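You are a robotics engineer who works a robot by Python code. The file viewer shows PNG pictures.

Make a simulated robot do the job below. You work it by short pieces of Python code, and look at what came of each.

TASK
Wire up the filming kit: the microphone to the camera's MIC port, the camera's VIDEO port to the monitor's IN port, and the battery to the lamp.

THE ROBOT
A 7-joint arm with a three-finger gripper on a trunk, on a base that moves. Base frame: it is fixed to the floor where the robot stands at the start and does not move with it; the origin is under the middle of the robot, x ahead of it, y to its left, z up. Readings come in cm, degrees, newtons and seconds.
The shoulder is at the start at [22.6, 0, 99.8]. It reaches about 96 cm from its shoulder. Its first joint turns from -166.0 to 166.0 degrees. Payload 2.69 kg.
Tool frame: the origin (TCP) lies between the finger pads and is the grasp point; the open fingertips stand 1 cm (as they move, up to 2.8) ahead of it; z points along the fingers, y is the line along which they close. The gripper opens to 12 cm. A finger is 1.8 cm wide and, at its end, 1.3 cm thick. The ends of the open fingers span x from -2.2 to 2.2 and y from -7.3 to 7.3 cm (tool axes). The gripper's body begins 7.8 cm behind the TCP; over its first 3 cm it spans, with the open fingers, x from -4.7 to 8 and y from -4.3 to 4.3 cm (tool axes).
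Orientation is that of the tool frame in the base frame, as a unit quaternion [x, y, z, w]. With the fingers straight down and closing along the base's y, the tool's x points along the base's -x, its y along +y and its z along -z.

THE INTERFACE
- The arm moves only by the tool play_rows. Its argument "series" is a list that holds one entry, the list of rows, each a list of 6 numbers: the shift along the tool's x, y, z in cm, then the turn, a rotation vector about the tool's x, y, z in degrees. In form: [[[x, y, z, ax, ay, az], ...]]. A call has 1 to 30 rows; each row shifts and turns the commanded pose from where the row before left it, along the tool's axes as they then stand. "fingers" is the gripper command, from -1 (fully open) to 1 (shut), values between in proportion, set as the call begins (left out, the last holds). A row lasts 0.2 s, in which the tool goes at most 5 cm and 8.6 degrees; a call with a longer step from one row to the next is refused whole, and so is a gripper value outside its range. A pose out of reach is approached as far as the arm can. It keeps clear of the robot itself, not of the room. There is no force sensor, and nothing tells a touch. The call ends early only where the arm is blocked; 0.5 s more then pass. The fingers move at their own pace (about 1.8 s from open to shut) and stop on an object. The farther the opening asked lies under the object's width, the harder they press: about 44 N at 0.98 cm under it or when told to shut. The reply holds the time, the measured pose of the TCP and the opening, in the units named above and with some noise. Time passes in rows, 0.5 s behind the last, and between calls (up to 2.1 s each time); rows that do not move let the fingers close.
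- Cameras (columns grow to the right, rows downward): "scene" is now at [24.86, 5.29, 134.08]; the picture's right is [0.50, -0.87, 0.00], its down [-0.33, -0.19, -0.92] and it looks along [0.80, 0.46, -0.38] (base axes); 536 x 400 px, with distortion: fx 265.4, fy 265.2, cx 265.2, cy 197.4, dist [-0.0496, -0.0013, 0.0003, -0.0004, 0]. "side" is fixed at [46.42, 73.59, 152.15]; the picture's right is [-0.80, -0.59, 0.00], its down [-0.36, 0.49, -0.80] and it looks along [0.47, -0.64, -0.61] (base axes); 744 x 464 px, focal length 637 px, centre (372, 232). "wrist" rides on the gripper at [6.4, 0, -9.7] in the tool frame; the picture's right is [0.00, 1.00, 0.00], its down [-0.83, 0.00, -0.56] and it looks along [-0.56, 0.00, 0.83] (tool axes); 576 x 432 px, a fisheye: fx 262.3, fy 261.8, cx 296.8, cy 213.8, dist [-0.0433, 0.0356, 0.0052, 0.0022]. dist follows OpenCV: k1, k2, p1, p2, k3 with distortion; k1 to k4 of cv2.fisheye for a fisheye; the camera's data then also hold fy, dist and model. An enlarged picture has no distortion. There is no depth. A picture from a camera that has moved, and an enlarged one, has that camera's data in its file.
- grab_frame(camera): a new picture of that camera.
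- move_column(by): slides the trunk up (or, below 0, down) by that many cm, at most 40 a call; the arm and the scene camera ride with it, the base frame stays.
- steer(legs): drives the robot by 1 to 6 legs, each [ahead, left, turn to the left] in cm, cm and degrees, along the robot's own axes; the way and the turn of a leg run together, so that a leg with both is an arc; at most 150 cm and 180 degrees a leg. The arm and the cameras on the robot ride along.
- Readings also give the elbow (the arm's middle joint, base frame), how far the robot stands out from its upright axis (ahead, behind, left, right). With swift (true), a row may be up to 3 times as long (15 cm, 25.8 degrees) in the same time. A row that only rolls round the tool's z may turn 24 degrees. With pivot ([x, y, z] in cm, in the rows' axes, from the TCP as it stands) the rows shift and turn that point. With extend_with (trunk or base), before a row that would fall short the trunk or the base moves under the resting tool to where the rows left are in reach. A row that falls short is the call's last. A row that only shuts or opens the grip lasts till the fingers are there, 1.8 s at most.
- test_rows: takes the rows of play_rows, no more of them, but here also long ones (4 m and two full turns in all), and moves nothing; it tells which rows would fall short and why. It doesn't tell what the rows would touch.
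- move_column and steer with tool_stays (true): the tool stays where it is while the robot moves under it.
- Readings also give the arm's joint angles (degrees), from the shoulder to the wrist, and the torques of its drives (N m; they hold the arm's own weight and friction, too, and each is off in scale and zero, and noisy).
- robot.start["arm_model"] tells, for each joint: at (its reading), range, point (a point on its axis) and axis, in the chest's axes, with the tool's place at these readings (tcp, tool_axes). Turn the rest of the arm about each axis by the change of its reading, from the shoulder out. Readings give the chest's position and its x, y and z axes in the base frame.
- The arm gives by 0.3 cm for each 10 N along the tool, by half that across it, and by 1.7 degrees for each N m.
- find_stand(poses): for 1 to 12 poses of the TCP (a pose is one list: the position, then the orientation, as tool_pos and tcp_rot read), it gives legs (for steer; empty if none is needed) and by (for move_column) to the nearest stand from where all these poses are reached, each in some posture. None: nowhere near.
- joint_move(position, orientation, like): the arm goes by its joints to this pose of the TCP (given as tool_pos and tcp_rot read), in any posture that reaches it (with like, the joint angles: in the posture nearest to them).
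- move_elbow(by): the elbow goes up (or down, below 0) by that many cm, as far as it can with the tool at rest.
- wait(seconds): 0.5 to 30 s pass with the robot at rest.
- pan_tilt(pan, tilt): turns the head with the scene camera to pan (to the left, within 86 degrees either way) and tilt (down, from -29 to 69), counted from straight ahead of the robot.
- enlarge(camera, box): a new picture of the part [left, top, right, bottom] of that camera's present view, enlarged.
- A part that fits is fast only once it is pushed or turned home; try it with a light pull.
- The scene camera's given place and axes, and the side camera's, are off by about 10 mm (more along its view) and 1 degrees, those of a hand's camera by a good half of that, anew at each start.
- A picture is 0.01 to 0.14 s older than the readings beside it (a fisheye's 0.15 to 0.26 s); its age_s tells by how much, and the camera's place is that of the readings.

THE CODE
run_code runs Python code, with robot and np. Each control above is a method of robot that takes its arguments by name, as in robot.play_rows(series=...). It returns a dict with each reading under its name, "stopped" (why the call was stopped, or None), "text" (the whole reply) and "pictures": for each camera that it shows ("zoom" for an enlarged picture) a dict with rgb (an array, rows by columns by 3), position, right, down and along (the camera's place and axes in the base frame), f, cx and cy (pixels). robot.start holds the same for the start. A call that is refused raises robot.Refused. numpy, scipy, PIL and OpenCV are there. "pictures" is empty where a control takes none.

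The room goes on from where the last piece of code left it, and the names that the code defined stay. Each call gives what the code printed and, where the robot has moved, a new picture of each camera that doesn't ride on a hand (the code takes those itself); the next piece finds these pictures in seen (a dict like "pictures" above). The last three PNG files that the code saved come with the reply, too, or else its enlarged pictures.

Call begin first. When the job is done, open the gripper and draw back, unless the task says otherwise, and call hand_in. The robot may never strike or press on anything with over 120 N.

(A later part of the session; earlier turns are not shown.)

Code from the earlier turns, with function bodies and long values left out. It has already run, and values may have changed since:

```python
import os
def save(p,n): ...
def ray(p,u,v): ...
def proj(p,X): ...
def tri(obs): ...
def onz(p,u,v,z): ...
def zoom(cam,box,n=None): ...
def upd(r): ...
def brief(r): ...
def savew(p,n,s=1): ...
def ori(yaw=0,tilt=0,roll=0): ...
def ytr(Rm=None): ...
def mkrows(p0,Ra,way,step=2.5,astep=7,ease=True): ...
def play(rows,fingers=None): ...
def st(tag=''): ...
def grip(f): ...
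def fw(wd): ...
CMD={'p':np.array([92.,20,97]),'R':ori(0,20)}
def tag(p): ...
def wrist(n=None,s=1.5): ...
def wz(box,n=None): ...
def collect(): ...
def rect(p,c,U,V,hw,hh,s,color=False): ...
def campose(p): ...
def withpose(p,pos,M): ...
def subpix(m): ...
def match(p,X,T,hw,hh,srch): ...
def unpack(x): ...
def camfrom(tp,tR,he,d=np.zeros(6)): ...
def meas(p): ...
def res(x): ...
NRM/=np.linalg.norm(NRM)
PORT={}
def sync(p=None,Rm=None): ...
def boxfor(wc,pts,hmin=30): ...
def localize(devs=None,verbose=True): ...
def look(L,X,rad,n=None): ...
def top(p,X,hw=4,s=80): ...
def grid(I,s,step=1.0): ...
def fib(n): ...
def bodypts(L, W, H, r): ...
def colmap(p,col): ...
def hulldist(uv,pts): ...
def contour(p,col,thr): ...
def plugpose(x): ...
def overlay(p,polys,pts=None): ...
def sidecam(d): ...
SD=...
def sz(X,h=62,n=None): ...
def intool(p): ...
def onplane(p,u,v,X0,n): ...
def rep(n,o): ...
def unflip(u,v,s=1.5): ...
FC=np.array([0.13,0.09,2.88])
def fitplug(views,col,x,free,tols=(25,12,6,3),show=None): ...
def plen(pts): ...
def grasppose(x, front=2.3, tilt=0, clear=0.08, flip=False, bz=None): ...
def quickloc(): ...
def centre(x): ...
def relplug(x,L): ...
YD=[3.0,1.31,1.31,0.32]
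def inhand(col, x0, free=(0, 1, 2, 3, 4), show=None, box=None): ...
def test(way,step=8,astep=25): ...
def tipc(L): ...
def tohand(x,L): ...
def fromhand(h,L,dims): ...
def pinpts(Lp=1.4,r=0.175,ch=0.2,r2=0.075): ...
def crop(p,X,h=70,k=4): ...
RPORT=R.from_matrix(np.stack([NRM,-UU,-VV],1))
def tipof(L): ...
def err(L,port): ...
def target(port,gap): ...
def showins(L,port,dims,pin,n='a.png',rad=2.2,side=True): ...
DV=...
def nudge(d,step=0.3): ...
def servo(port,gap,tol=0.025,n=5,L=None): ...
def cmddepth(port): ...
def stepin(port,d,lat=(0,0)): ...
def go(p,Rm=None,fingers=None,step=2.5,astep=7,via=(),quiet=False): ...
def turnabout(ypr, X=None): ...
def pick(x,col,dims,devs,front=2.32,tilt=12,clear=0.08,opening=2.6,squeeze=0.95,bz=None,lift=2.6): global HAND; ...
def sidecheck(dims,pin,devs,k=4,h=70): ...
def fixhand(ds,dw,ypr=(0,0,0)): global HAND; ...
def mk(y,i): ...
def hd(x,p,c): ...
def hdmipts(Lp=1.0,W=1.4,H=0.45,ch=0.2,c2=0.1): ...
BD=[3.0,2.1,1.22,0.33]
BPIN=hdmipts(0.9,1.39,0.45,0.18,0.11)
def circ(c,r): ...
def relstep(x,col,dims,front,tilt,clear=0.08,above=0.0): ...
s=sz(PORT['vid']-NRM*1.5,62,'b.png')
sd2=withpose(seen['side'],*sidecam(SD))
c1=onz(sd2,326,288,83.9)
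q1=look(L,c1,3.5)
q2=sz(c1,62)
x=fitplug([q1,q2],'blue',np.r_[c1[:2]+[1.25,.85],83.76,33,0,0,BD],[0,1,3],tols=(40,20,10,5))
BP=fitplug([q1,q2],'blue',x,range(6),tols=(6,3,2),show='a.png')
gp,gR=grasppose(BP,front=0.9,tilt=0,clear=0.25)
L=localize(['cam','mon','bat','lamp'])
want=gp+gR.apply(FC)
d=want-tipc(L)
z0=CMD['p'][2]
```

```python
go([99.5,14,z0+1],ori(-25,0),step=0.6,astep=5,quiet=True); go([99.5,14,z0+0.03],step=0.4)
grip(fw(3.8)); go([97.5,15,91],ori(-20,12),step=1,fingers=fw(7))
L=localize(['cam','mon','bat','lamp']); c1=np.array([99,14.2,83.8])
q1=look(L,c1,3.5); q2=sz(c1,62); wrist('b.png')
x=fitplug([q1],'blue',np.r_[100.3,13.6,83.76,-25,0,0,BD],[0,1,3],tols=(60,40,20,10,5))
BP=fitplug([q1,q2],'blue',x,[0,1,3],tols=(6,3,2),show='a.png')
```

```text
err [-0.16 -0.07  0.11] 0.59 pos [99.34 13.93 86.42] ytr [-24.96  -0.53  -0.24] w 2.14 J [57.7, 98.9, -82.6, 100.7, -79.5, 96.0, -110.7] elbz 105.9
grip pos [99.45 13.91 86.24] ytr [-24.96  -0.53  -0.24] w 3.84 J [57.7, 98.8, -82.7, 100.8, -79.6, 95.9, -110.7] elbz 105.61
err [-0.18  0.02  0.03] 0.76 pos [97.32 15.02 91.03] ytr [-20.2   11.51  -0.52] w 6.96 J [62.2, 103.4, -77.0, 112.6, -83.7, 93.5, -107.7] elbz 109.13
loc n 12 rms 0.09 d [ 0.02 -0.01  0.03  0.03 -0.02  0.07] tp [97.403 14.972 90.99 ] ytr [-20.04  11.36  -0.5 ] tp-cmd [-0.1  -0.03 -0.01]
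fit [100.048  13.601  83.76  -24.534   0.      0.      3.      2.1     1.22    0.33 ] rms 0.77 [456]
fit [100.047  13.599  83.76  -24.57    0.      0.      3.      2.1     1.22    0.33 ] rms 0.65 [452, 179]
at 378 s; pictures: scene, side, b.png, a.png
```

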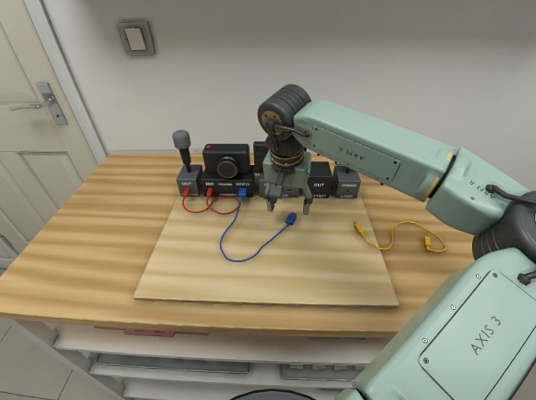

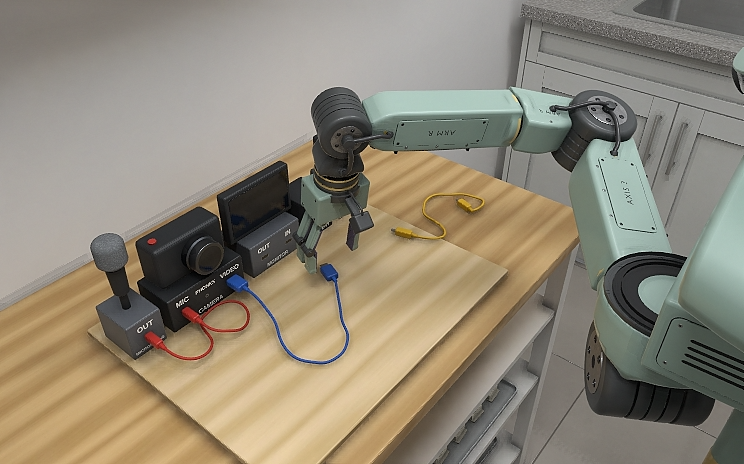

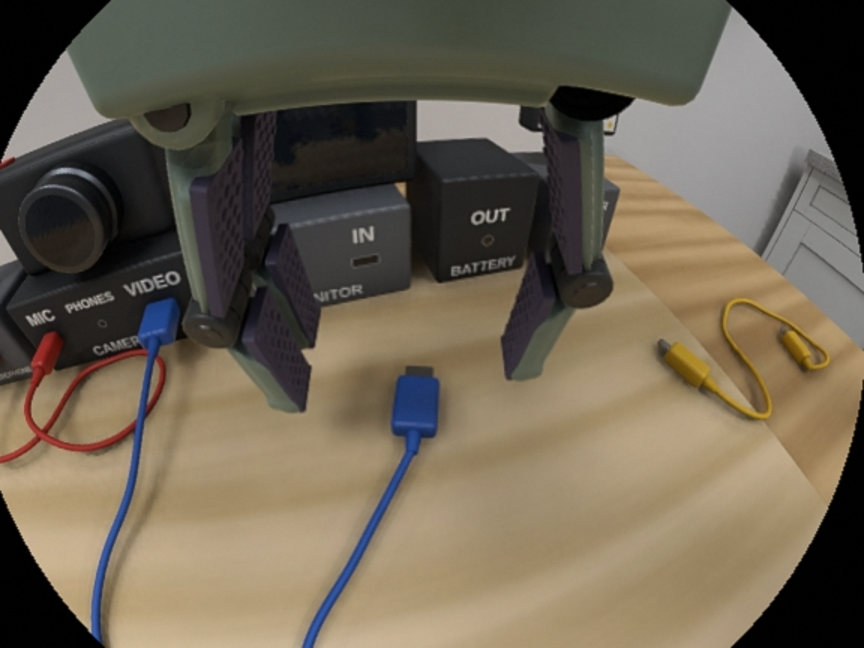

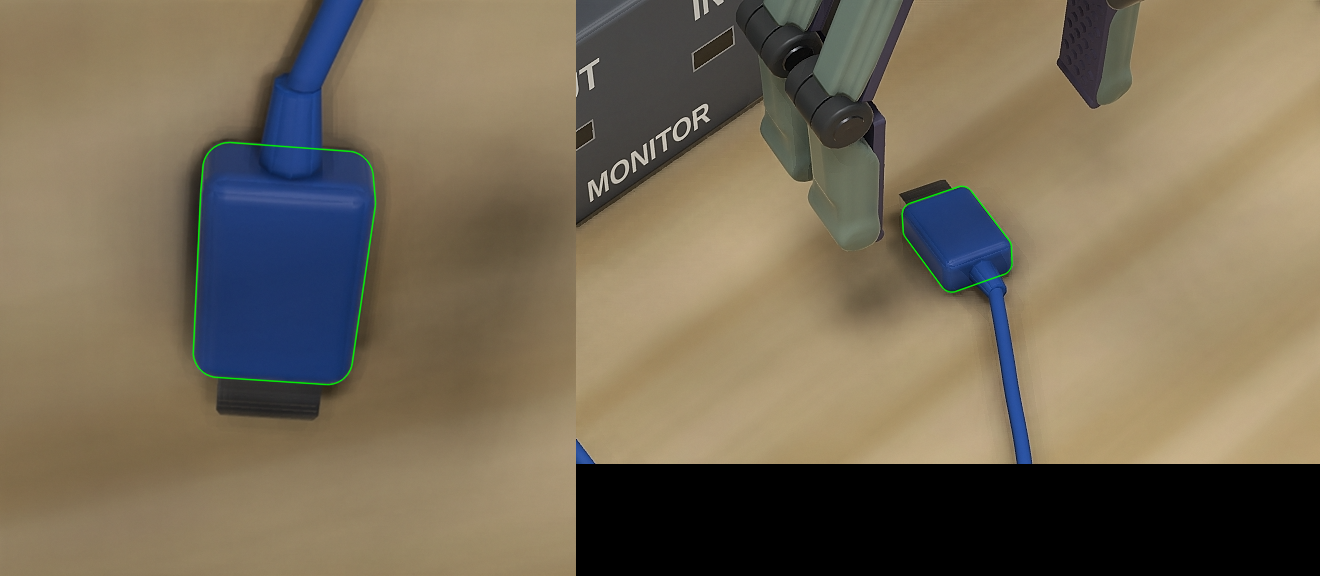

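```python
pick(BP,'blue',BD,['cam','mon','bat','lamp'],front=2.4,tilt=12,clear=0.14,opening=3.4)
os.replace('a.png','c.png')
way=[([98,16,90.5],ori(20,12))]
if test(way): go(*way[0],step=0.7,astep=5)
L,o,Rp,s2,w2=sidecheck(BD,BPIN,['cam','mon','bat','lamp'],k=3,h=95)
```

```text
err [-0.04 -0.1   0.16] 0.80 pos [97.36 14.61 90.25] ytr [-24.31  11.37  -0.49] w 3.32 J [62.3, 103.3, -78.2, 112.9, -84.4, 93.2, -103.5] elbz 108.96
err [-0.04 -0.06  0.25] 0.80 pos [97.36 14.65 87.64] ytr [-24.31  11.37  -0.49] w 3.34 J [62.6, 101.5, -80.9, 114.4, -87.0, 91.3, -102.7] elbz 107.35
loc n 6 rms 0.07 d [-0.04 -0.03 -0.14 -0.02 -0.02 -0.05] tp [97.262 14.591 87.475] ytr [-24.24  11.37  -0.5 ] tp-cmd [-0.14 -0.12  0.08]
loc n 7 rms 0.10 d [-0.02 -0.09 -0.03  0.03 -0.02 -0.08] tp [97.397 14.722 86.706] ytr [-24.26  11.4   -0.52] tp-cmd [-0.18 -0.12  0.04]
[ 0.039 -0.002 -0.109]
loc n 8 rms 0.11 d [-0.01 -0.02 -0.01  0.01  0.01 -0.08] tp [97.503 14.725 86.603] ytr [-24.29  11.41  -0.51] tp-cmd [-0.1  -0.11  0.05]
[-0.068 -0.005 -0.006]
fit [100.052  13.614  83.76  -24.44    0.      0.      3.      2.1     1.22    0.33 ] rms 1.16 [405]
(array([-2.294, -0.025,  0.457]), array([-0.491, 11.406,  0.104]))
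grip pos [97.52 14.73 86.62] ytr [-24.31  11.37  -0.49] w 2.35 J [62.2, 101.0, -81.9, 114.4, -87.9, 90.7, -102.5] elbz 107.18
grip pos [97.52 14.73 86.61] ytr [-24.31  11.37  -0.49] w 2.11 J [62.2, 101.0, -81.9, 114.4, -87.9, 90.7, -102.5] elbz 107.18
grip pos [97.52 14.73 86.61] ytr [-24.31  11.37  -0.49] w 2.11 J [62.2, 101.0, -81.9, 114.4, -87.9, 90.7, -102.5] elbz 107.18
loc n 6 rms 0.09 d [-0.01 -0.02  0.    0.02  0.03 -0.07] tp [97.497 14.728 86.613] ytr [-24.28  11.39  -0.5 ] tp-cmd [-0.11 -0.11  0.06]
fit [100.062  13.619  83.76  -23.767   0.      0.      3.      2.1     1.22    0.33 ] rms 1.06 [298]
(array([-2.306, -0.017,  0.468]), array([-0.547, 11.384, -0.564]))
err [-0.11 -0.01 -0.01] 0.80 pos [97.49 14.83 89.14] ytr [-24.31  11.37  -0.49] w 2.11 J [62.1, 102.8, -79.4, 113.1, -85.3, 92.4, -103.2] elbz 108.4
every row is in reach
err [-0.05 -0.04  0.02] 0.61 pos [97.95 15.96 90.52] ytr [19.77 11.46  0.22] w 2.11 J [63.4, 98.0, -74.6, 111.3, -82.3, 91.2, -150.0] elbz 105.83
loc n 10 rms 0.13 d [ 0.07  0.01  0.   -0.05 -0.1  -0.04] tp [98.058 15.966 90.483] ytr [19.86 11.44  0.09] tp-cmd [ 0.06 -0.03 -0.02]
[100.662  16.989  87.634  20.487  -0.058   0.572   3.      2.1     1.22    0.33 ]
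at 390 s; pictures: scene, side, c.png, a.png
```

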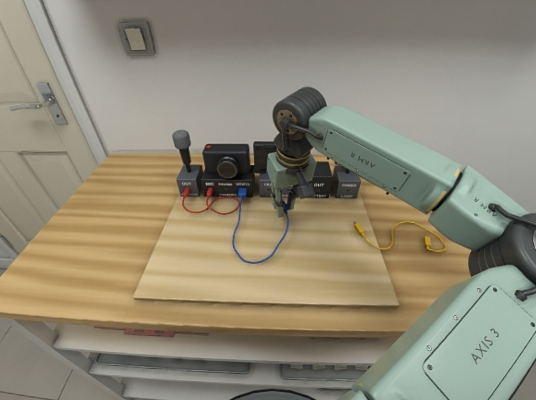

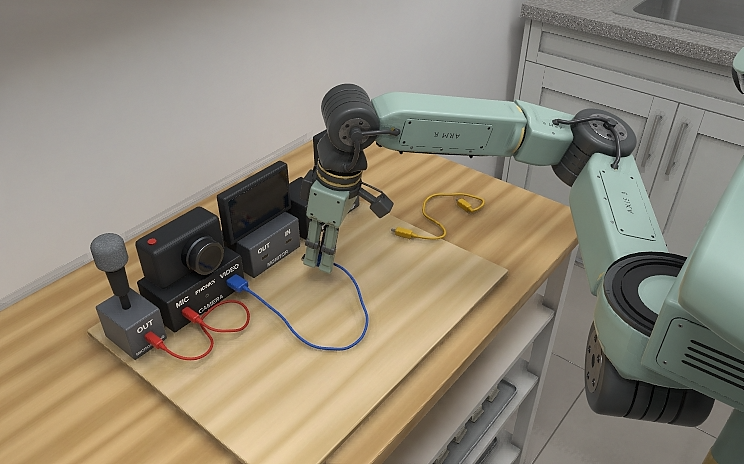

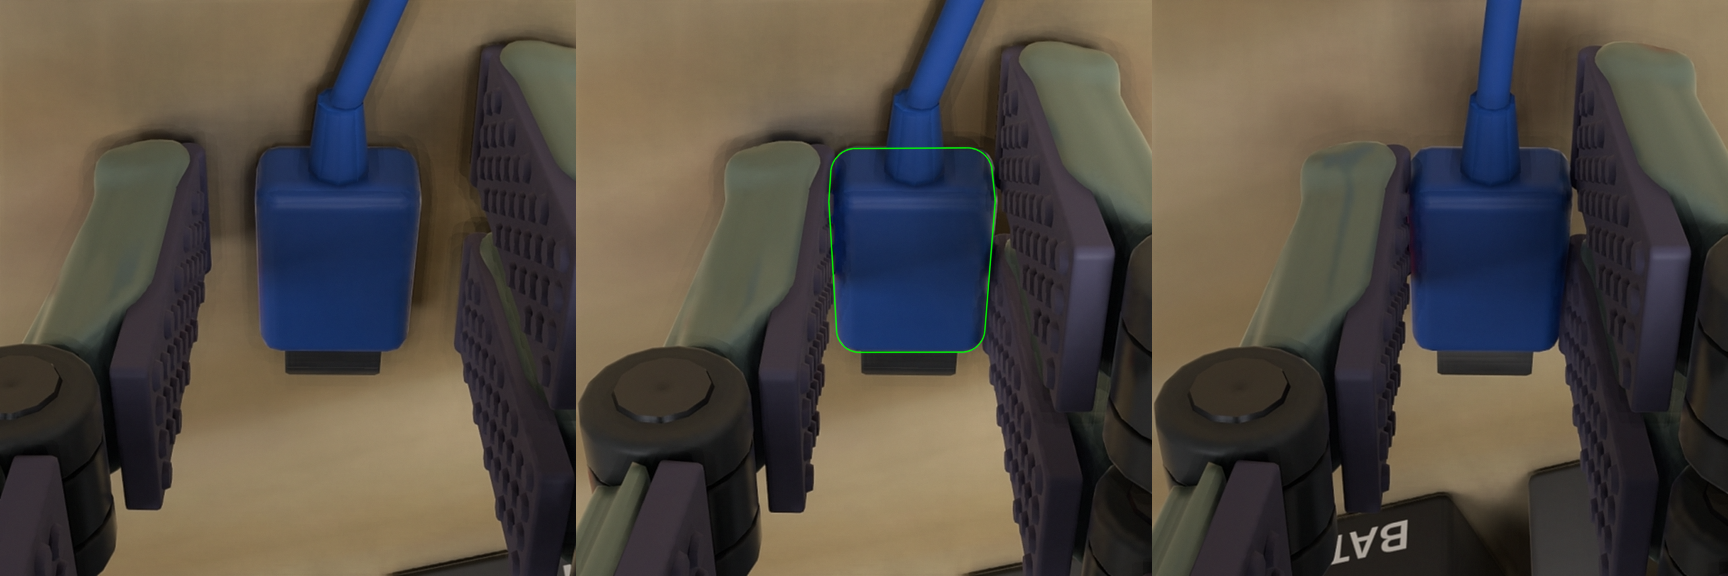

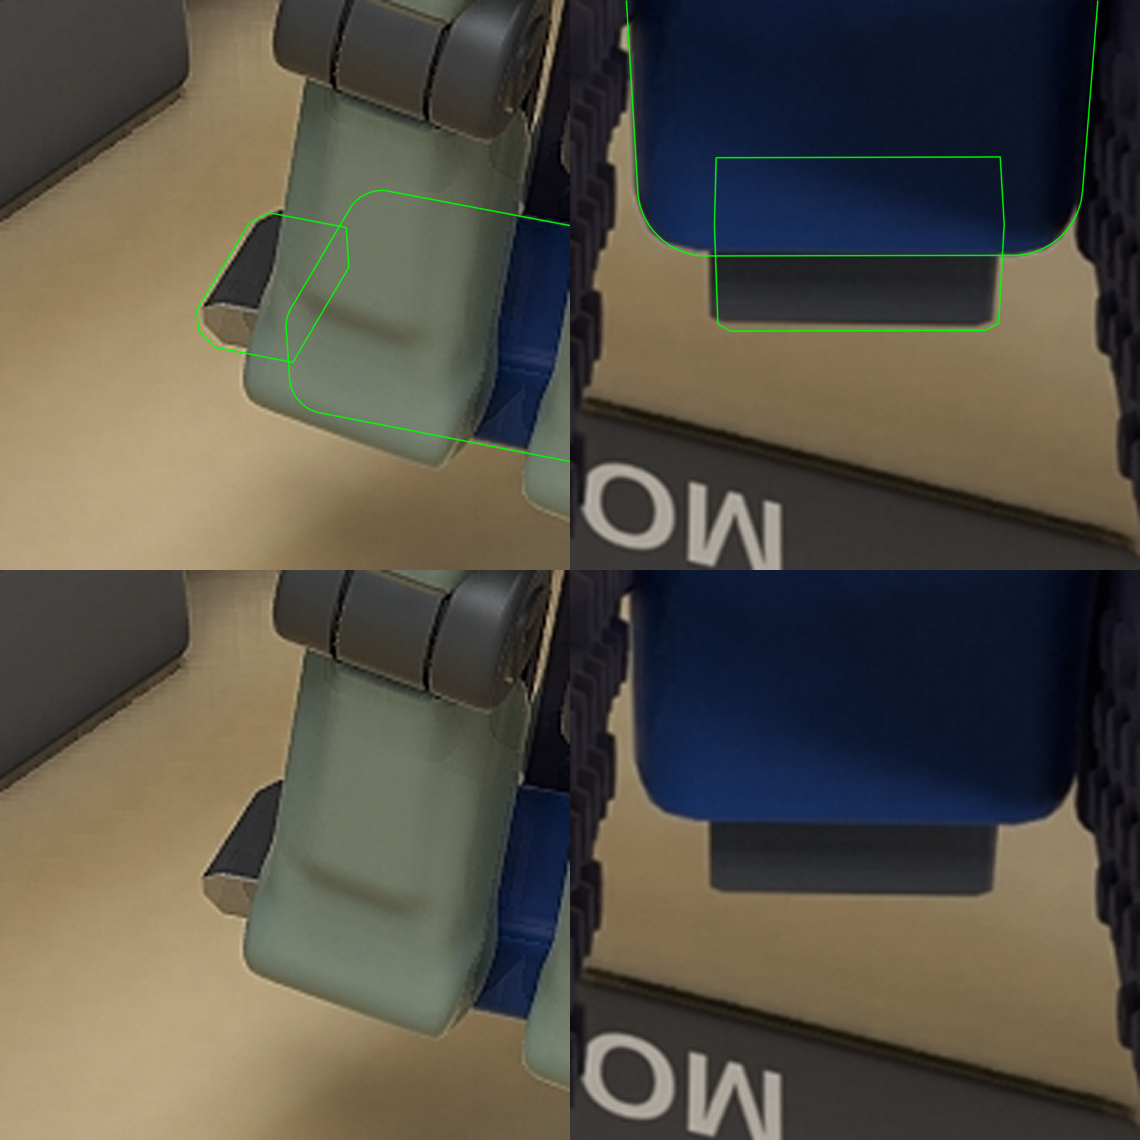

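```python
fixhand([5,-4],[-6,-5],(-0.8,0,-0.5))
tp,tR=target('min',1.5); print(tp,ytr(tR))
go(tp+[-2,0,0.5],tR,step=0.8,astep=5); go(tp,tR,step=0.5)
L=localize(DV['min']); e,a=err(L,'min'); print(e,a); turnabout(-a*0.9)
L=servo('min',0.3,tol=0.035,n=4); showins(L,'min',BD,BPIN); wrist('b.png')
```

```text
shift [-0.041 -0.034  0.016] [0.011, 0.011]
[102.326  14.288  88.988] [-2.127 11.388  0.012]
err [-0.1  -0.17  0.02] 0.85 pos [100.23  14.12  89.51] ytr [-2.17 10.56 -0.14] w 2.11 J [61.3, 100.2, -78.5, 107.3, -85.0, 91.1, -130.4] elbz 107.14
err [ 0.01 -0.09 -0.22] 0.85 pos [102.34  14.2   88.77] ytr [-2.06 10.56 -0.16] w 2.11 J [59.1, 99.9, -79.8, 103.6, -86.0, 90.5, -132.2] elbz 106.63
loc n 15 rms 0.06 d [-0.08 -0.03  0.05 -0.01 -0.06  0.03] tp [102.229  14.146  88.892] ytr [-1.9  10.71 -0.23] tp-cmd [-0.1  -0.14 -0.1 ]
[-1.625 -0.146 -0.14 ] [ 0.181  0.678 -0.241]
  e [-0.363 -0.017 -0.032] a [-0.1  -0.04  0.3 ] n 15
at 397 s; pictures: scene, side, a.png, b.png
```

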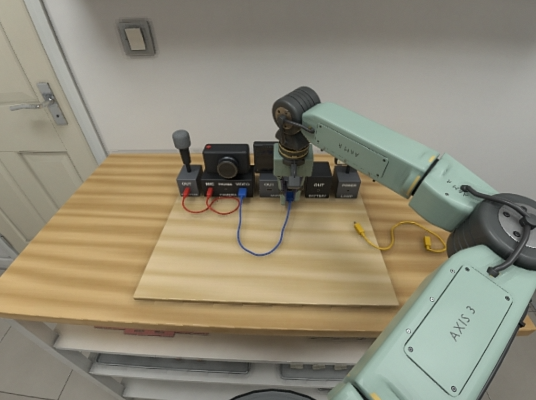

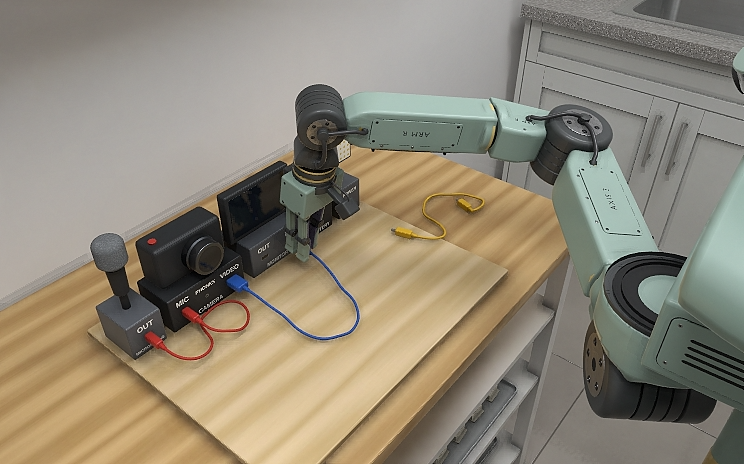

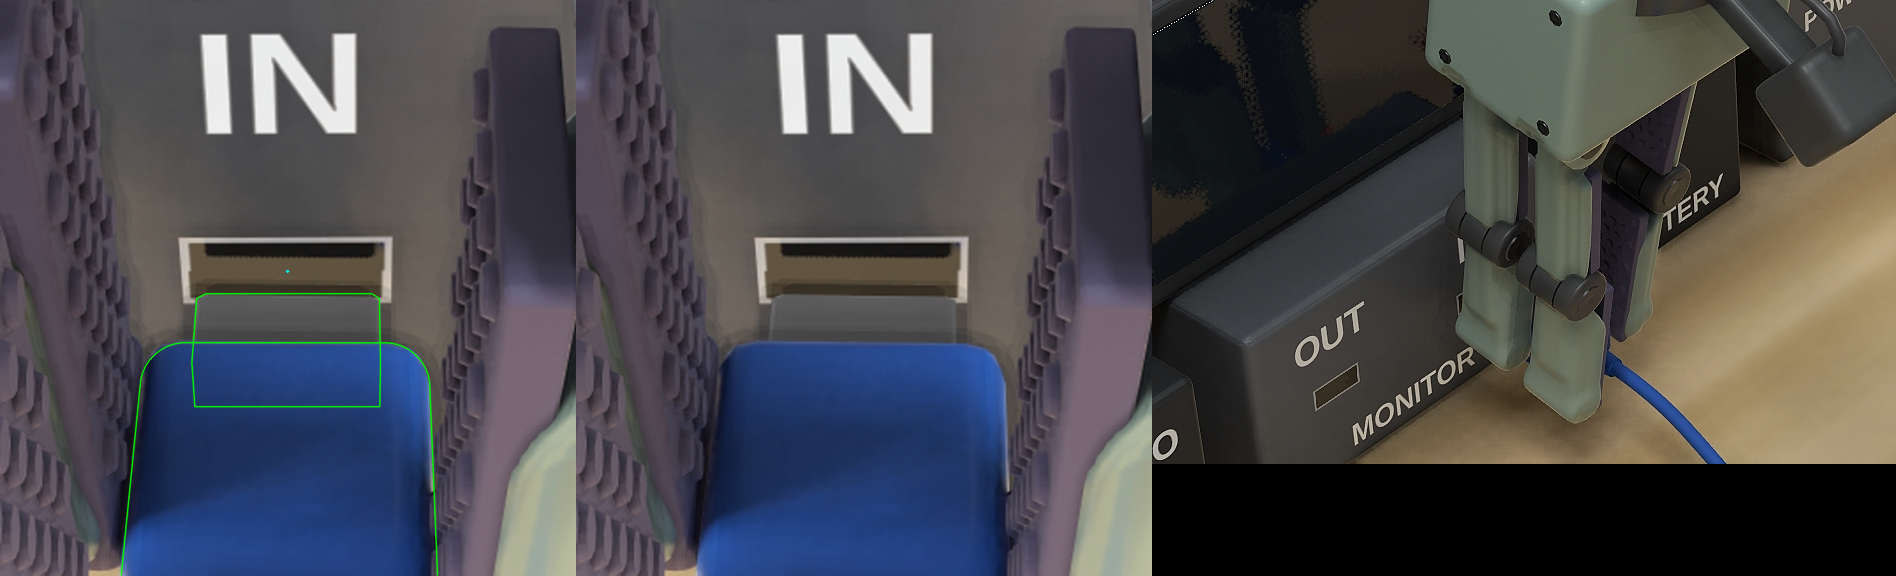

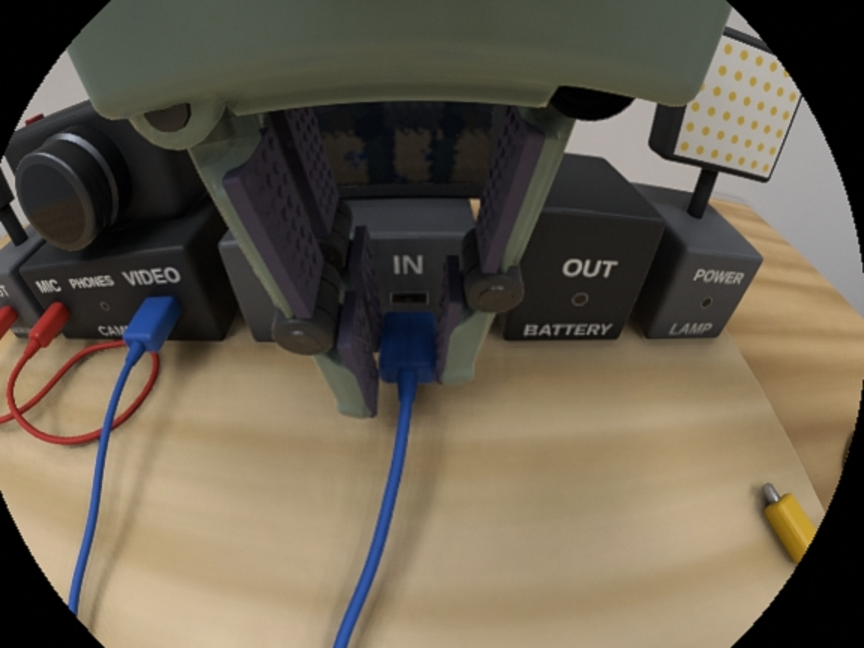

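```python
L=stepin('min',0.25,(0.01,0.03)); e,a=err(L,'min'); L=stepin('min',0.25,(-e[1]*.6,-e[2]*.6)); L=stepin('min',0.2); showins(L,'min',BD,BPIN)
```

```text
cmd [0.05 0.15 0.14] e [-0.077 -0.02  -0.038] a [-0.11 -0.05  0.3 ] n 14 tq [0.06, 17.26, 9.89, -2.25, -0.42, -0.13, 0.09] w 2.11
cmd [0.3  0.16 0.16] e [0.079 0.001 0.015] a [-0.1   0.02  0.29] n 14 tq [-0.23, 17.44, 10.1, -2.7, -0.66, -0.41, 0.07] w 2.11
cmd [0.5  0.16 0.16] e [0.243 0.005 0.012] a [-0.08  0.22  0.25] n 14 tq [-1.06, 18.15, 10.5, -3.23, -1.1, -0.84, 0.09] w 2.11
at 401 s; pictures: scene, side, a.png
```

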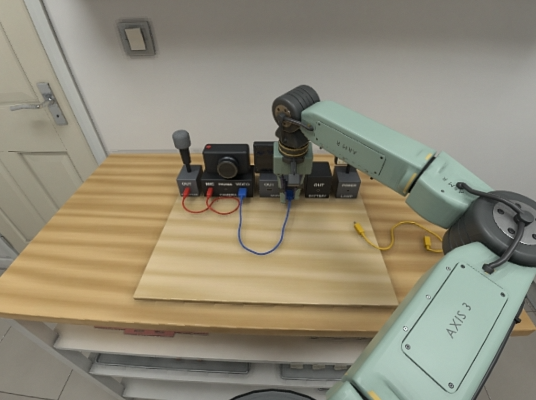

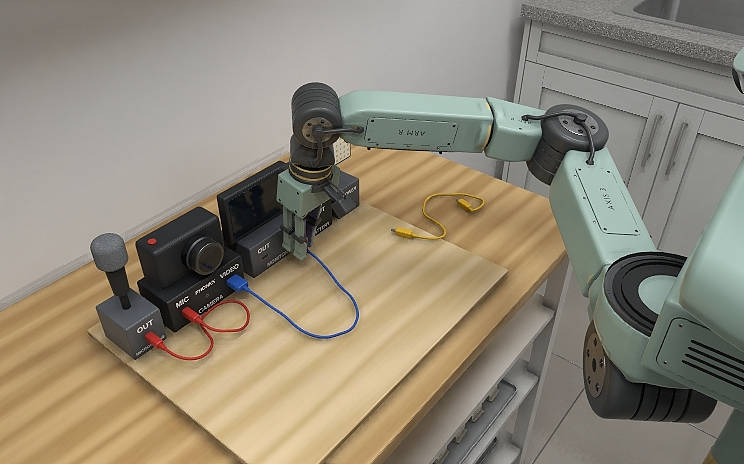

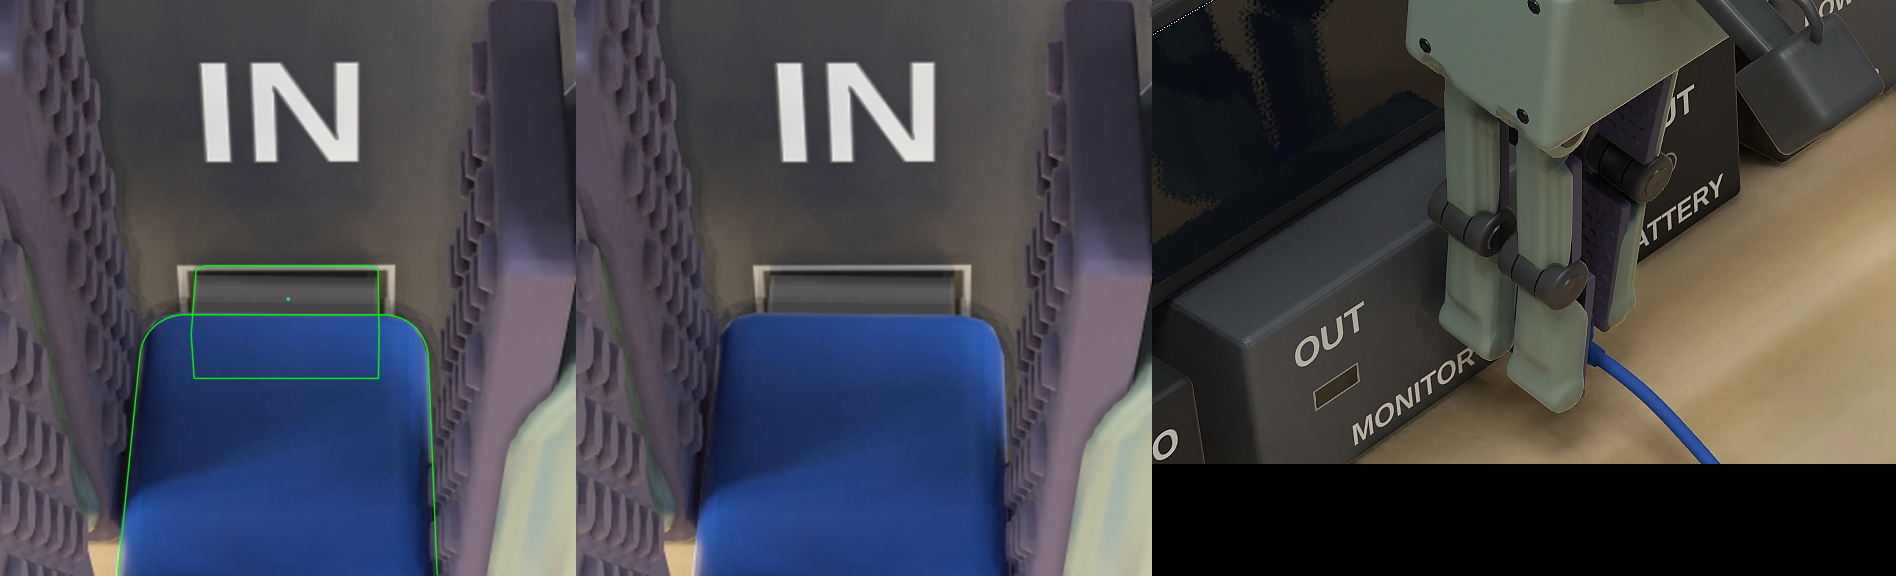

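```python
turnabout([0,-0.55,0])
for d in (0.2,0.2,0.2,0.15,0.15,0.12): L=stepin('min',d)
showins(L,'min',BD,BPIN)
```

```text
cmd [0.7  0.16 0.17] e [0.365 0.018 0.01 ] a [-0.08 -0.06  0.19] n 14 tq [-1.01, 18.28, 10.63, -3.62, -1.56, -1.41, 0.07] w 2.11
cmd [0.9  0.16 0.17] e [0.424 0.02  0.011] a [-0.09  0.08  0.16] n 14 tq [-1.26, 18.31, 10.67, -4.03, -1.92, -1.84, 0.05] w 2.11
cmd [1.1  0.16 0.17] e [0.5   0.023 0.01 ] a [-0.08  0.23  0.15] n 14 tq [-1.49, 18.62, 11.09, -4.55, -2.47, -2.23, 0.05] w 2.11
cmd [1.25 0.16 0.17] e [0.809 0.015 0.012] a [-0.1  -0.07  0.18] n 14 tq [-1.4, 17.77, 10.32, -3.86, -1.93, -1.73, 0.11] w 2.11
cmd [1.4  0.16 0.17] e [0.922 0.009 0.013] a [ 0.02 -0.09  0.27] n 14 tq [-0.37, 18.0, 9.74, -4.37, -2.16, -1.52, 0.13] w 2.11
cmd [1.52 0.16 0.17] e [0.927 0.006 0.01 ] a [0.01 0.23 0.17] n 14 tq [-0.92, 18.75, 11.39, -4.56, -2.59, -2.35, 0.1] w 2.11
at 408 s; pictures: scene, side, a.png
```

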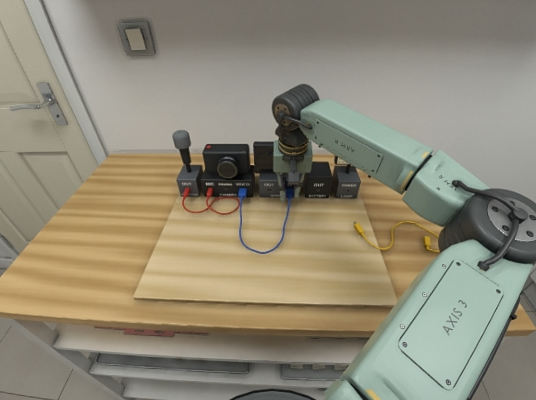

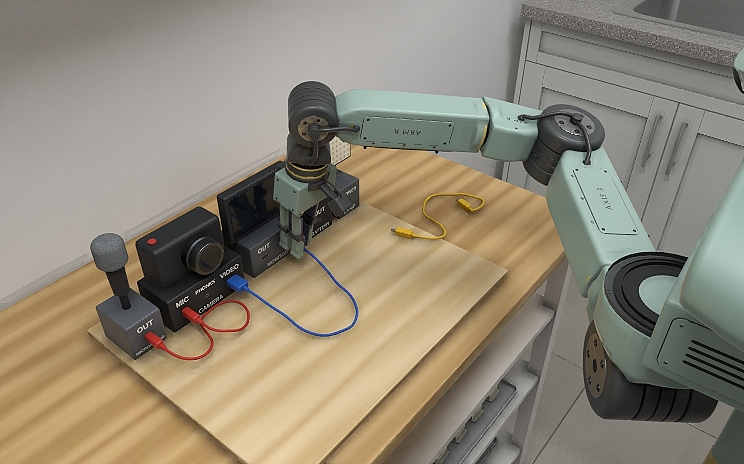

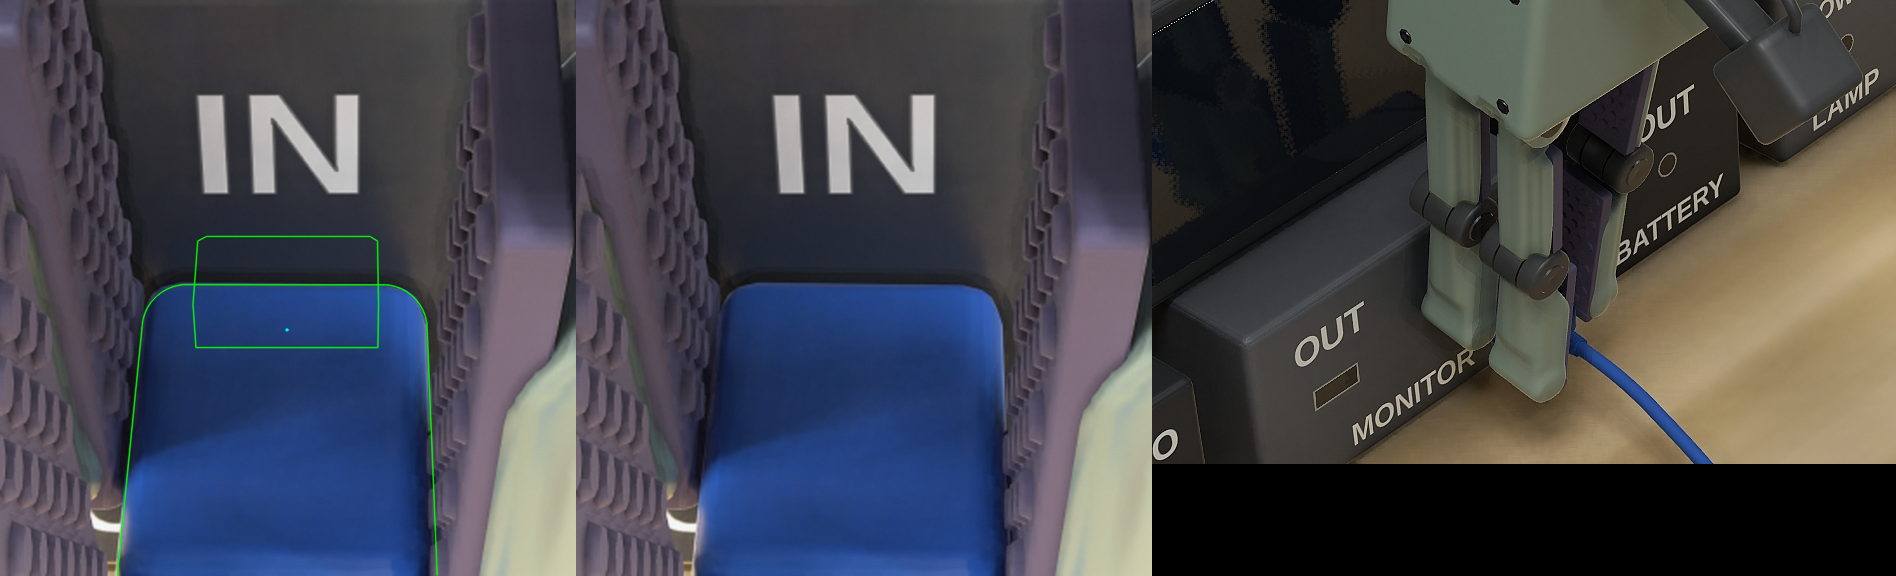

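```python
L=stepin('min',0.08)
nudge([-0.25,0,0],0.12); turnabout([0,0.5,0])
L=stepin('min',-0.25); L=stepin('min',-0.22); L=stepin('min',0.37); L=stepin('min',-0.13)
grip(fw(3.2))
go(CMD['p']+[-1.0,0,1.5],step=0.5); go(CMD['p']+[-1.5,0,2.5],step=0.6)
way=[([95,-3,93],ori(0,10))]
if test(way): go(*way[0],step=1.2,fingers=fw(8))
s=sz(PORT['min']-NRM*1.5,62,'b.png')
wrist('a.png')
```

```text
cmd [1.6  0.16 0.17] e [0.927 0.006 0.008] a [-0.    0.3   0.14] n 14 tq [-1.68, 18.3, 10.61, -5.06, -3.01, -2.8, 0.15] w 2.11
cmd [1.1  0.16 0.16] e [0.928 0.009 0.011] a [0.06 0.2  0.14] n 14 tq [-0.35, 18.02, 9.91, -3.53, -1.08, -0.85, 0.1] w 2.11
cmd [0.88 0.16 0.16] e [0.925 0.005 0.014] a [ 0.05 -0.34  0.21] n 14 tq [-0.23, 17.24, 9.24, -1.18, 0.56, 0.81, 0.17] w 2.11
cmd [1.25 0.16 0.16] e [0.926 0.006 0.009] a [0.06 0.32 0.12] n 14 tq [-0.8, 18.22, 10.2, -3.55, -1.44, -1.12, 0.12] w 2.11
cmd [1.12 0.16 0.16] e [0.925 0.007 0.009] a [0.06 0.19 0.12] n 14 tq [-0.83, 18.12, 10.21, -2.94, -0.98, -0.7, 0.15] w 2.11
grip pos [104.85  14.27  89.06] ytr [-2.21 11.7   0.23] w 3.2 J [56.5, 99.8, -80.5, 98.8, -87.0, 89.5, -134.2] elbz 106.85
err [-0.08 -0.15 -0.08] 0.37 pos [103.84  14.2   90.53] ytr [-2.21 11.7   0.23] w 3.2 J [57.4, 100.9, -79.0, 100.0, -85.6, 90.6, -133.7] elbz 107.41
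err [ 0.01 -0.23 -0.07] 0.37 pos [102.43  14.12  93.04] ytr [-2.21 11.7   0.23] w 3.2 J [59.1, 102.7, -76.2, 101.8, -83.1, 92.4, -132.8] elbz 108.54
every row is in reach
err [-0.2  -0.1  -0.03] 0.71 pos [94.8  -3.1  92.97] ytr [0.   9.29 0.  ] w 8.06 J [81.5, 98.6, -72.4, 103.9, -81.0, 96.3, -155.1] elbz 106.13
at 422 s; pictures: scene, side, b.png, a.png
```

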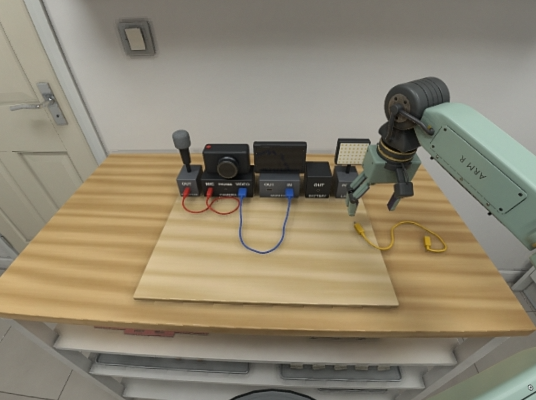

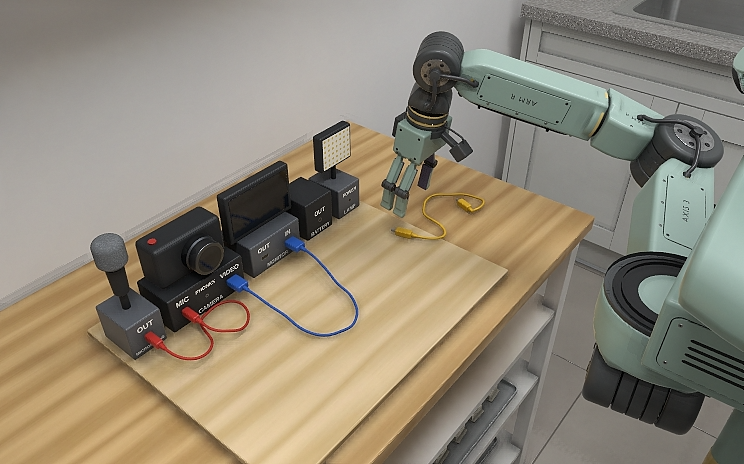

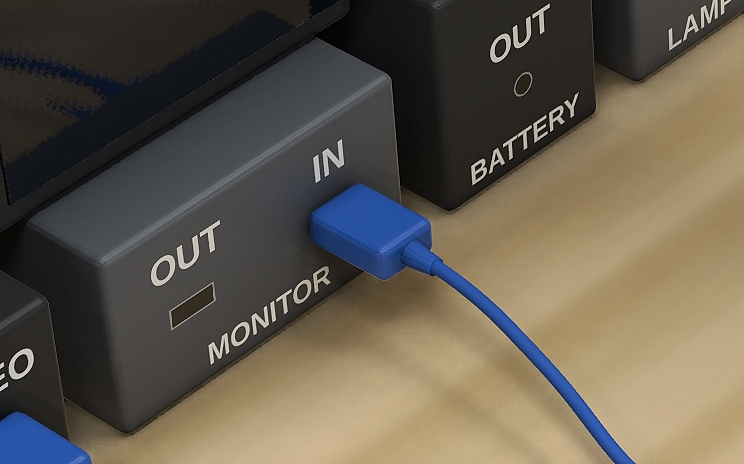

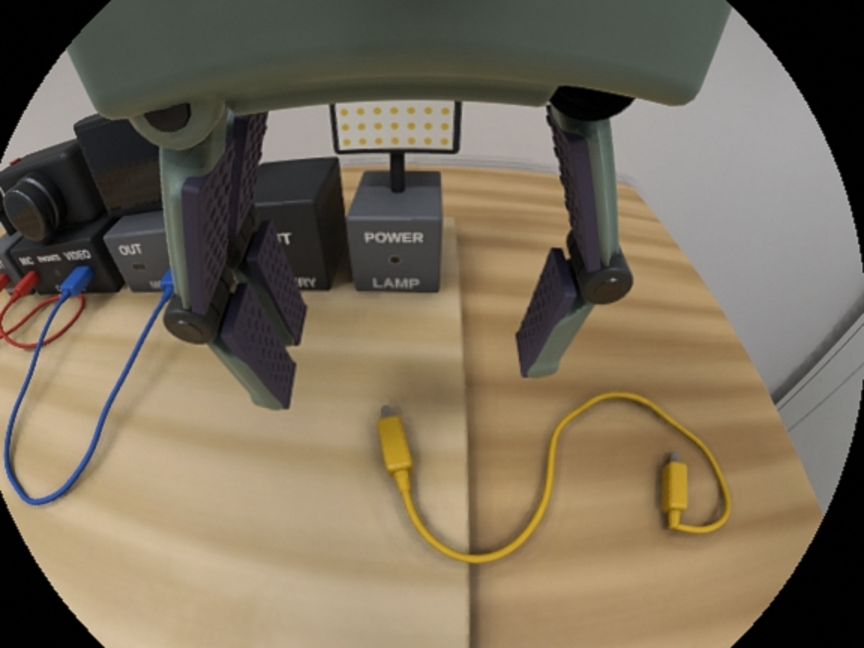

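```python
r=upd(robot.steer(legs=[[0,-14,0]])); print(r['text'])
sync()
go([95,-3,92],ori(5,10),step=1.2)
L=localize(['cam','mon','bat','lamp']); wrist('a.png')
```

```text
time: 423.2
tool_pos: [94.98, -17.18, 92.93]
tcp_rot: [-0.001, 0.997, 0.0, 0.08]
width: 8.06
joint angles: [81.4, 98.7, -72.5, 103.8, -81.0, 96.3, -155.0]
joint torques: [-0.78, 16.56, 9.64, -2.38, -0.17, -0.26, 0.11]
elbow: [58.6, -29.36, 106.46]
trunk travel left (down, up): [-57.6, 3.7]
robot x, y, heading: [27.01, 5.04, 0.3]
stands out: [71.0, 30.6, 30.6, 41.2]
chest position: [39.73, 5.37, 99.84]
chest axes: [[1.0, 0.0061, 0.0], [-0.0061, 1.0, 0.0009], [0.0, -0.0009, 1.0]]
head pan, tilt: [0.1, 40.0]
err [0.07 0.11 0.16] 0.51 pos [95.07 -2.89 92.16] ytr [ 4.63  9.98 -0.29] w 8.06 J [70.9, 100.8, -73.0, 114.4, -79.8, 93.4, -138.4] elbz 107.65
loc n 9 rms 0.12 d [-0.14  0.01 -0.06 -0.05 -0.04 -0.  ] tp [95.022 -2.942 92.051] ytr [ 4.79 10.01 -0.25] tp-cmd [0.02 0.06 0.05]
at 427 s; pictures: scene, side, a.png
```

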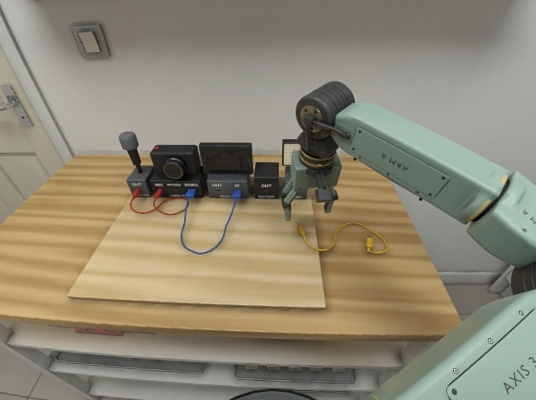

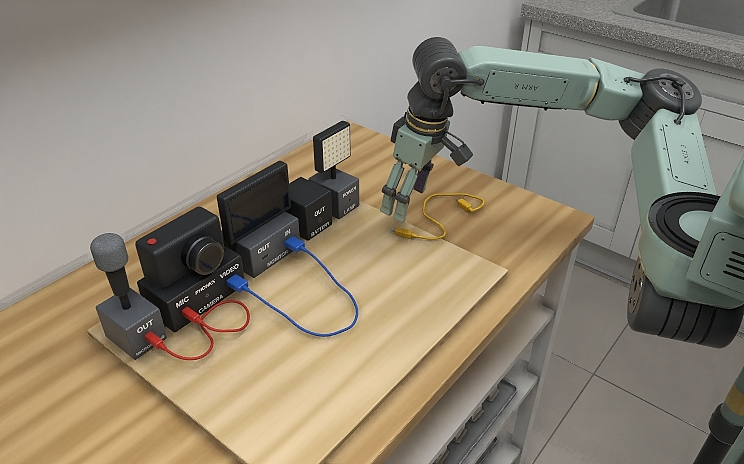

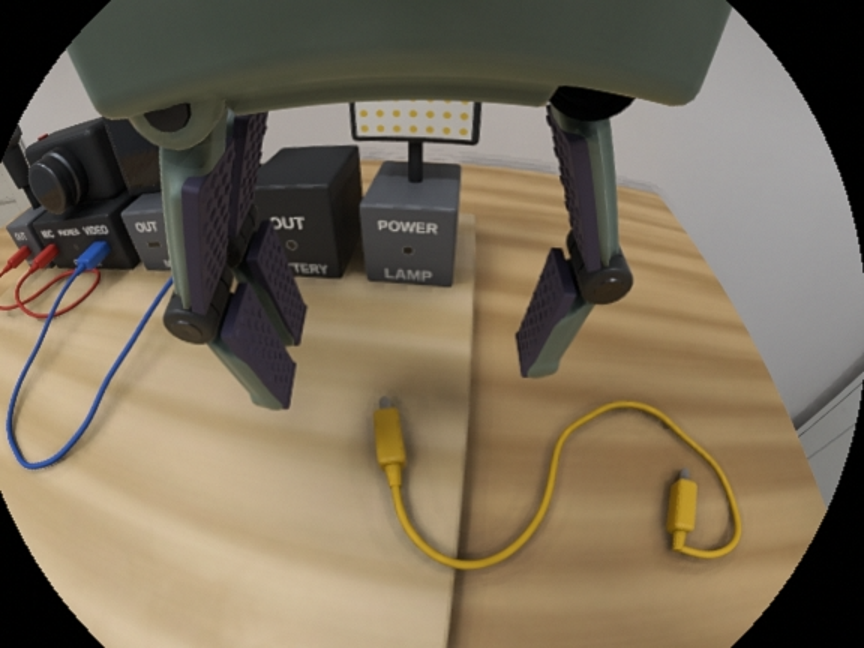

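```python
c1=np.array([95.2,-1.9,83.8]); q1=look(L,c1,3.5); q2=sz(c1,62)
x=fitplug([q1],'yellow',np.r_[96.6,-1.6,83.8,13,0,0,YD],[0,1,3],tols=(60,40,20,10,5))
YP=fitplug([q1,q2],'yellow',x,range(6),tols=(6,3,2),show='b.png')
HB=[238,150,348,260]
if abs(YP[2]-83.81)<0.08 and abs(YP[4])<2:
    PL=1.0; YPIN=pinpts(1.0,0.275,0.2,0.15)
    pick(YP,'yellow',YD,['mon','bat','lamp'],front=2.36,tilt=12,clear=0.14,opening=2.7)
    os.replace('a.png','c.png')
    way=[([98,2,90.5],ori(22,12))]
    if test(way): go(*way[0],step=0.7,astep=5)
    L,o,Rp,s2,w2=sidecheck(YD,YPIN,['cam','mon','bat','lamp'],k=4,h=70)
```

```text
fit [96.406 -1.557 83.8   13.462  0.     0.     3.     1.31   1.31   0.32 ] rms 0.67 [371]
fit [96.413 -1.566 83.79  13.27  -0.047 -1.334  3.     1.31   1.31   0.32 ] rms 0.49 [367, 163]
err [-0.02  0.03  0.12] 0.17 pos [93.66 -2.27 90.21] ytr [13.41 12.   -0.14] w 2.7 J [73.5, 97.6, -73.0, 119.5, -81.8, 91.0, -145.2] elbz 105.59
err [-0.01  0.11  0.03] 0.17 pos [93.67 -2.19 87.42] ytr [13.41 12.   -0.14] w 2.64 J [73.8, 95.7, -76.2, 121.0, -85.0, 89.0, -144.7] elbz 104.13
loc n 7 rms 0.06 d [ 0.02  0.02 -0.05  0.03 -0.01  0.02] tp [93.694 -2.221 87.375] ytr [13.54 12.02 -0.11] tp-cmd [ 0.02  0.08 -0.02]
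loc n 7 rms 0.11 d [ 0.09 -0.02 -0.1   0.06 -0.1   0.07] tp [93.667 -2.22  86.732] ytr [13.53 12.11 -0.1 ] tp-cmd [ 0.01  0.16 -0.03]
[ 0.005 -0.082 -0.141]
loc n 7 rms 0.08 d [-0.01  0.01 -0.04  0.08 -0.07  0.07] tp [93.684 -2.325 86.641] ytr [13.55 12.05 -0.08] tp-cmd [0.02 0.12 0.02]
[-0.008  0.022 -0.05 ]
fit [96.417 -1.596 83.79  12.902 -0.047 -1.334  3.     1.31   1.31   0.32 ] rms 1.43 [302]
(array([-2.301, -0.017,  0.498]), array([ 1.314, 12.007,  0.497]))
grip pos [93.75 -2.31 86.78] ytr [13.41 12.   -0.14] w 1.57 J [74.0, 95.1, -77.1, 121.3, -85.8, 88.5, -144.7] elbz 103.68
grip pos [93.74 -2.31 86.78] ytr [13.41 12.   -0.14] w 1.32 J [74.0, 95.1, -77.1, 121.3, -85.8, 88.5, -144.7] elbz 103.68
grip pos [93.74 -2.31 86.78] ytr [13.41 12.   -0.14] w 1.32 J [74.0, 95.1, -77.1, 121.3, -85.8, 88.5, -144.7] elbz 103.68
loc n 4 rms 0.03 d [ 0.    0.03 -0.02  0.03  0.02  0.02] tp [93.69  -2.305 86.669] ytr [13.5  11.95 -0.11] tp-cmd [0.02 0.14 0.05]
fit [96.455 -1.607 83.79  12.098  0.     0.     3.     1.31   1.31   0.32 ] rms 1.12 [321]
(array([-2.324, -0.05 ,  0.527]), array([ 0.036, 11.947,  1.385]))
err [-0.22  0.12  0.22] 0.17 pos [93.45 -2.33 89.44] ytr [13.41 12.   -0.14] w 1.32 J [73.7, 97.0, -74.1, 120.2, -82.8, 90.3, -145.0] elbz 105.08
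every row is in reach
err [0.06 0.04 0.08] 0.31 pos [98.06  2.04 90.58] ytr [21.81 12.   -0.21] w 1.32 J [63.6, 98.4, -74.8, 111.8, -82.3, 90.3, -151.3] elbz 105.86
loc n 10 rms 0.11 d [ 0.07  0.03 -0.07  0.02 -0.08 -0.11] tp [98.058  2.15  90.511] ytr [21.84 12.15 -0.2 ] tp-cmd [0.06 0.15 0.01]
[100.705   3.241  87.642  20.424  -0.209  -0.083   3.      1.31    1.31    0.32 ]
at 440 s; pictures: scene, side, b.png, c.png, a.png
```

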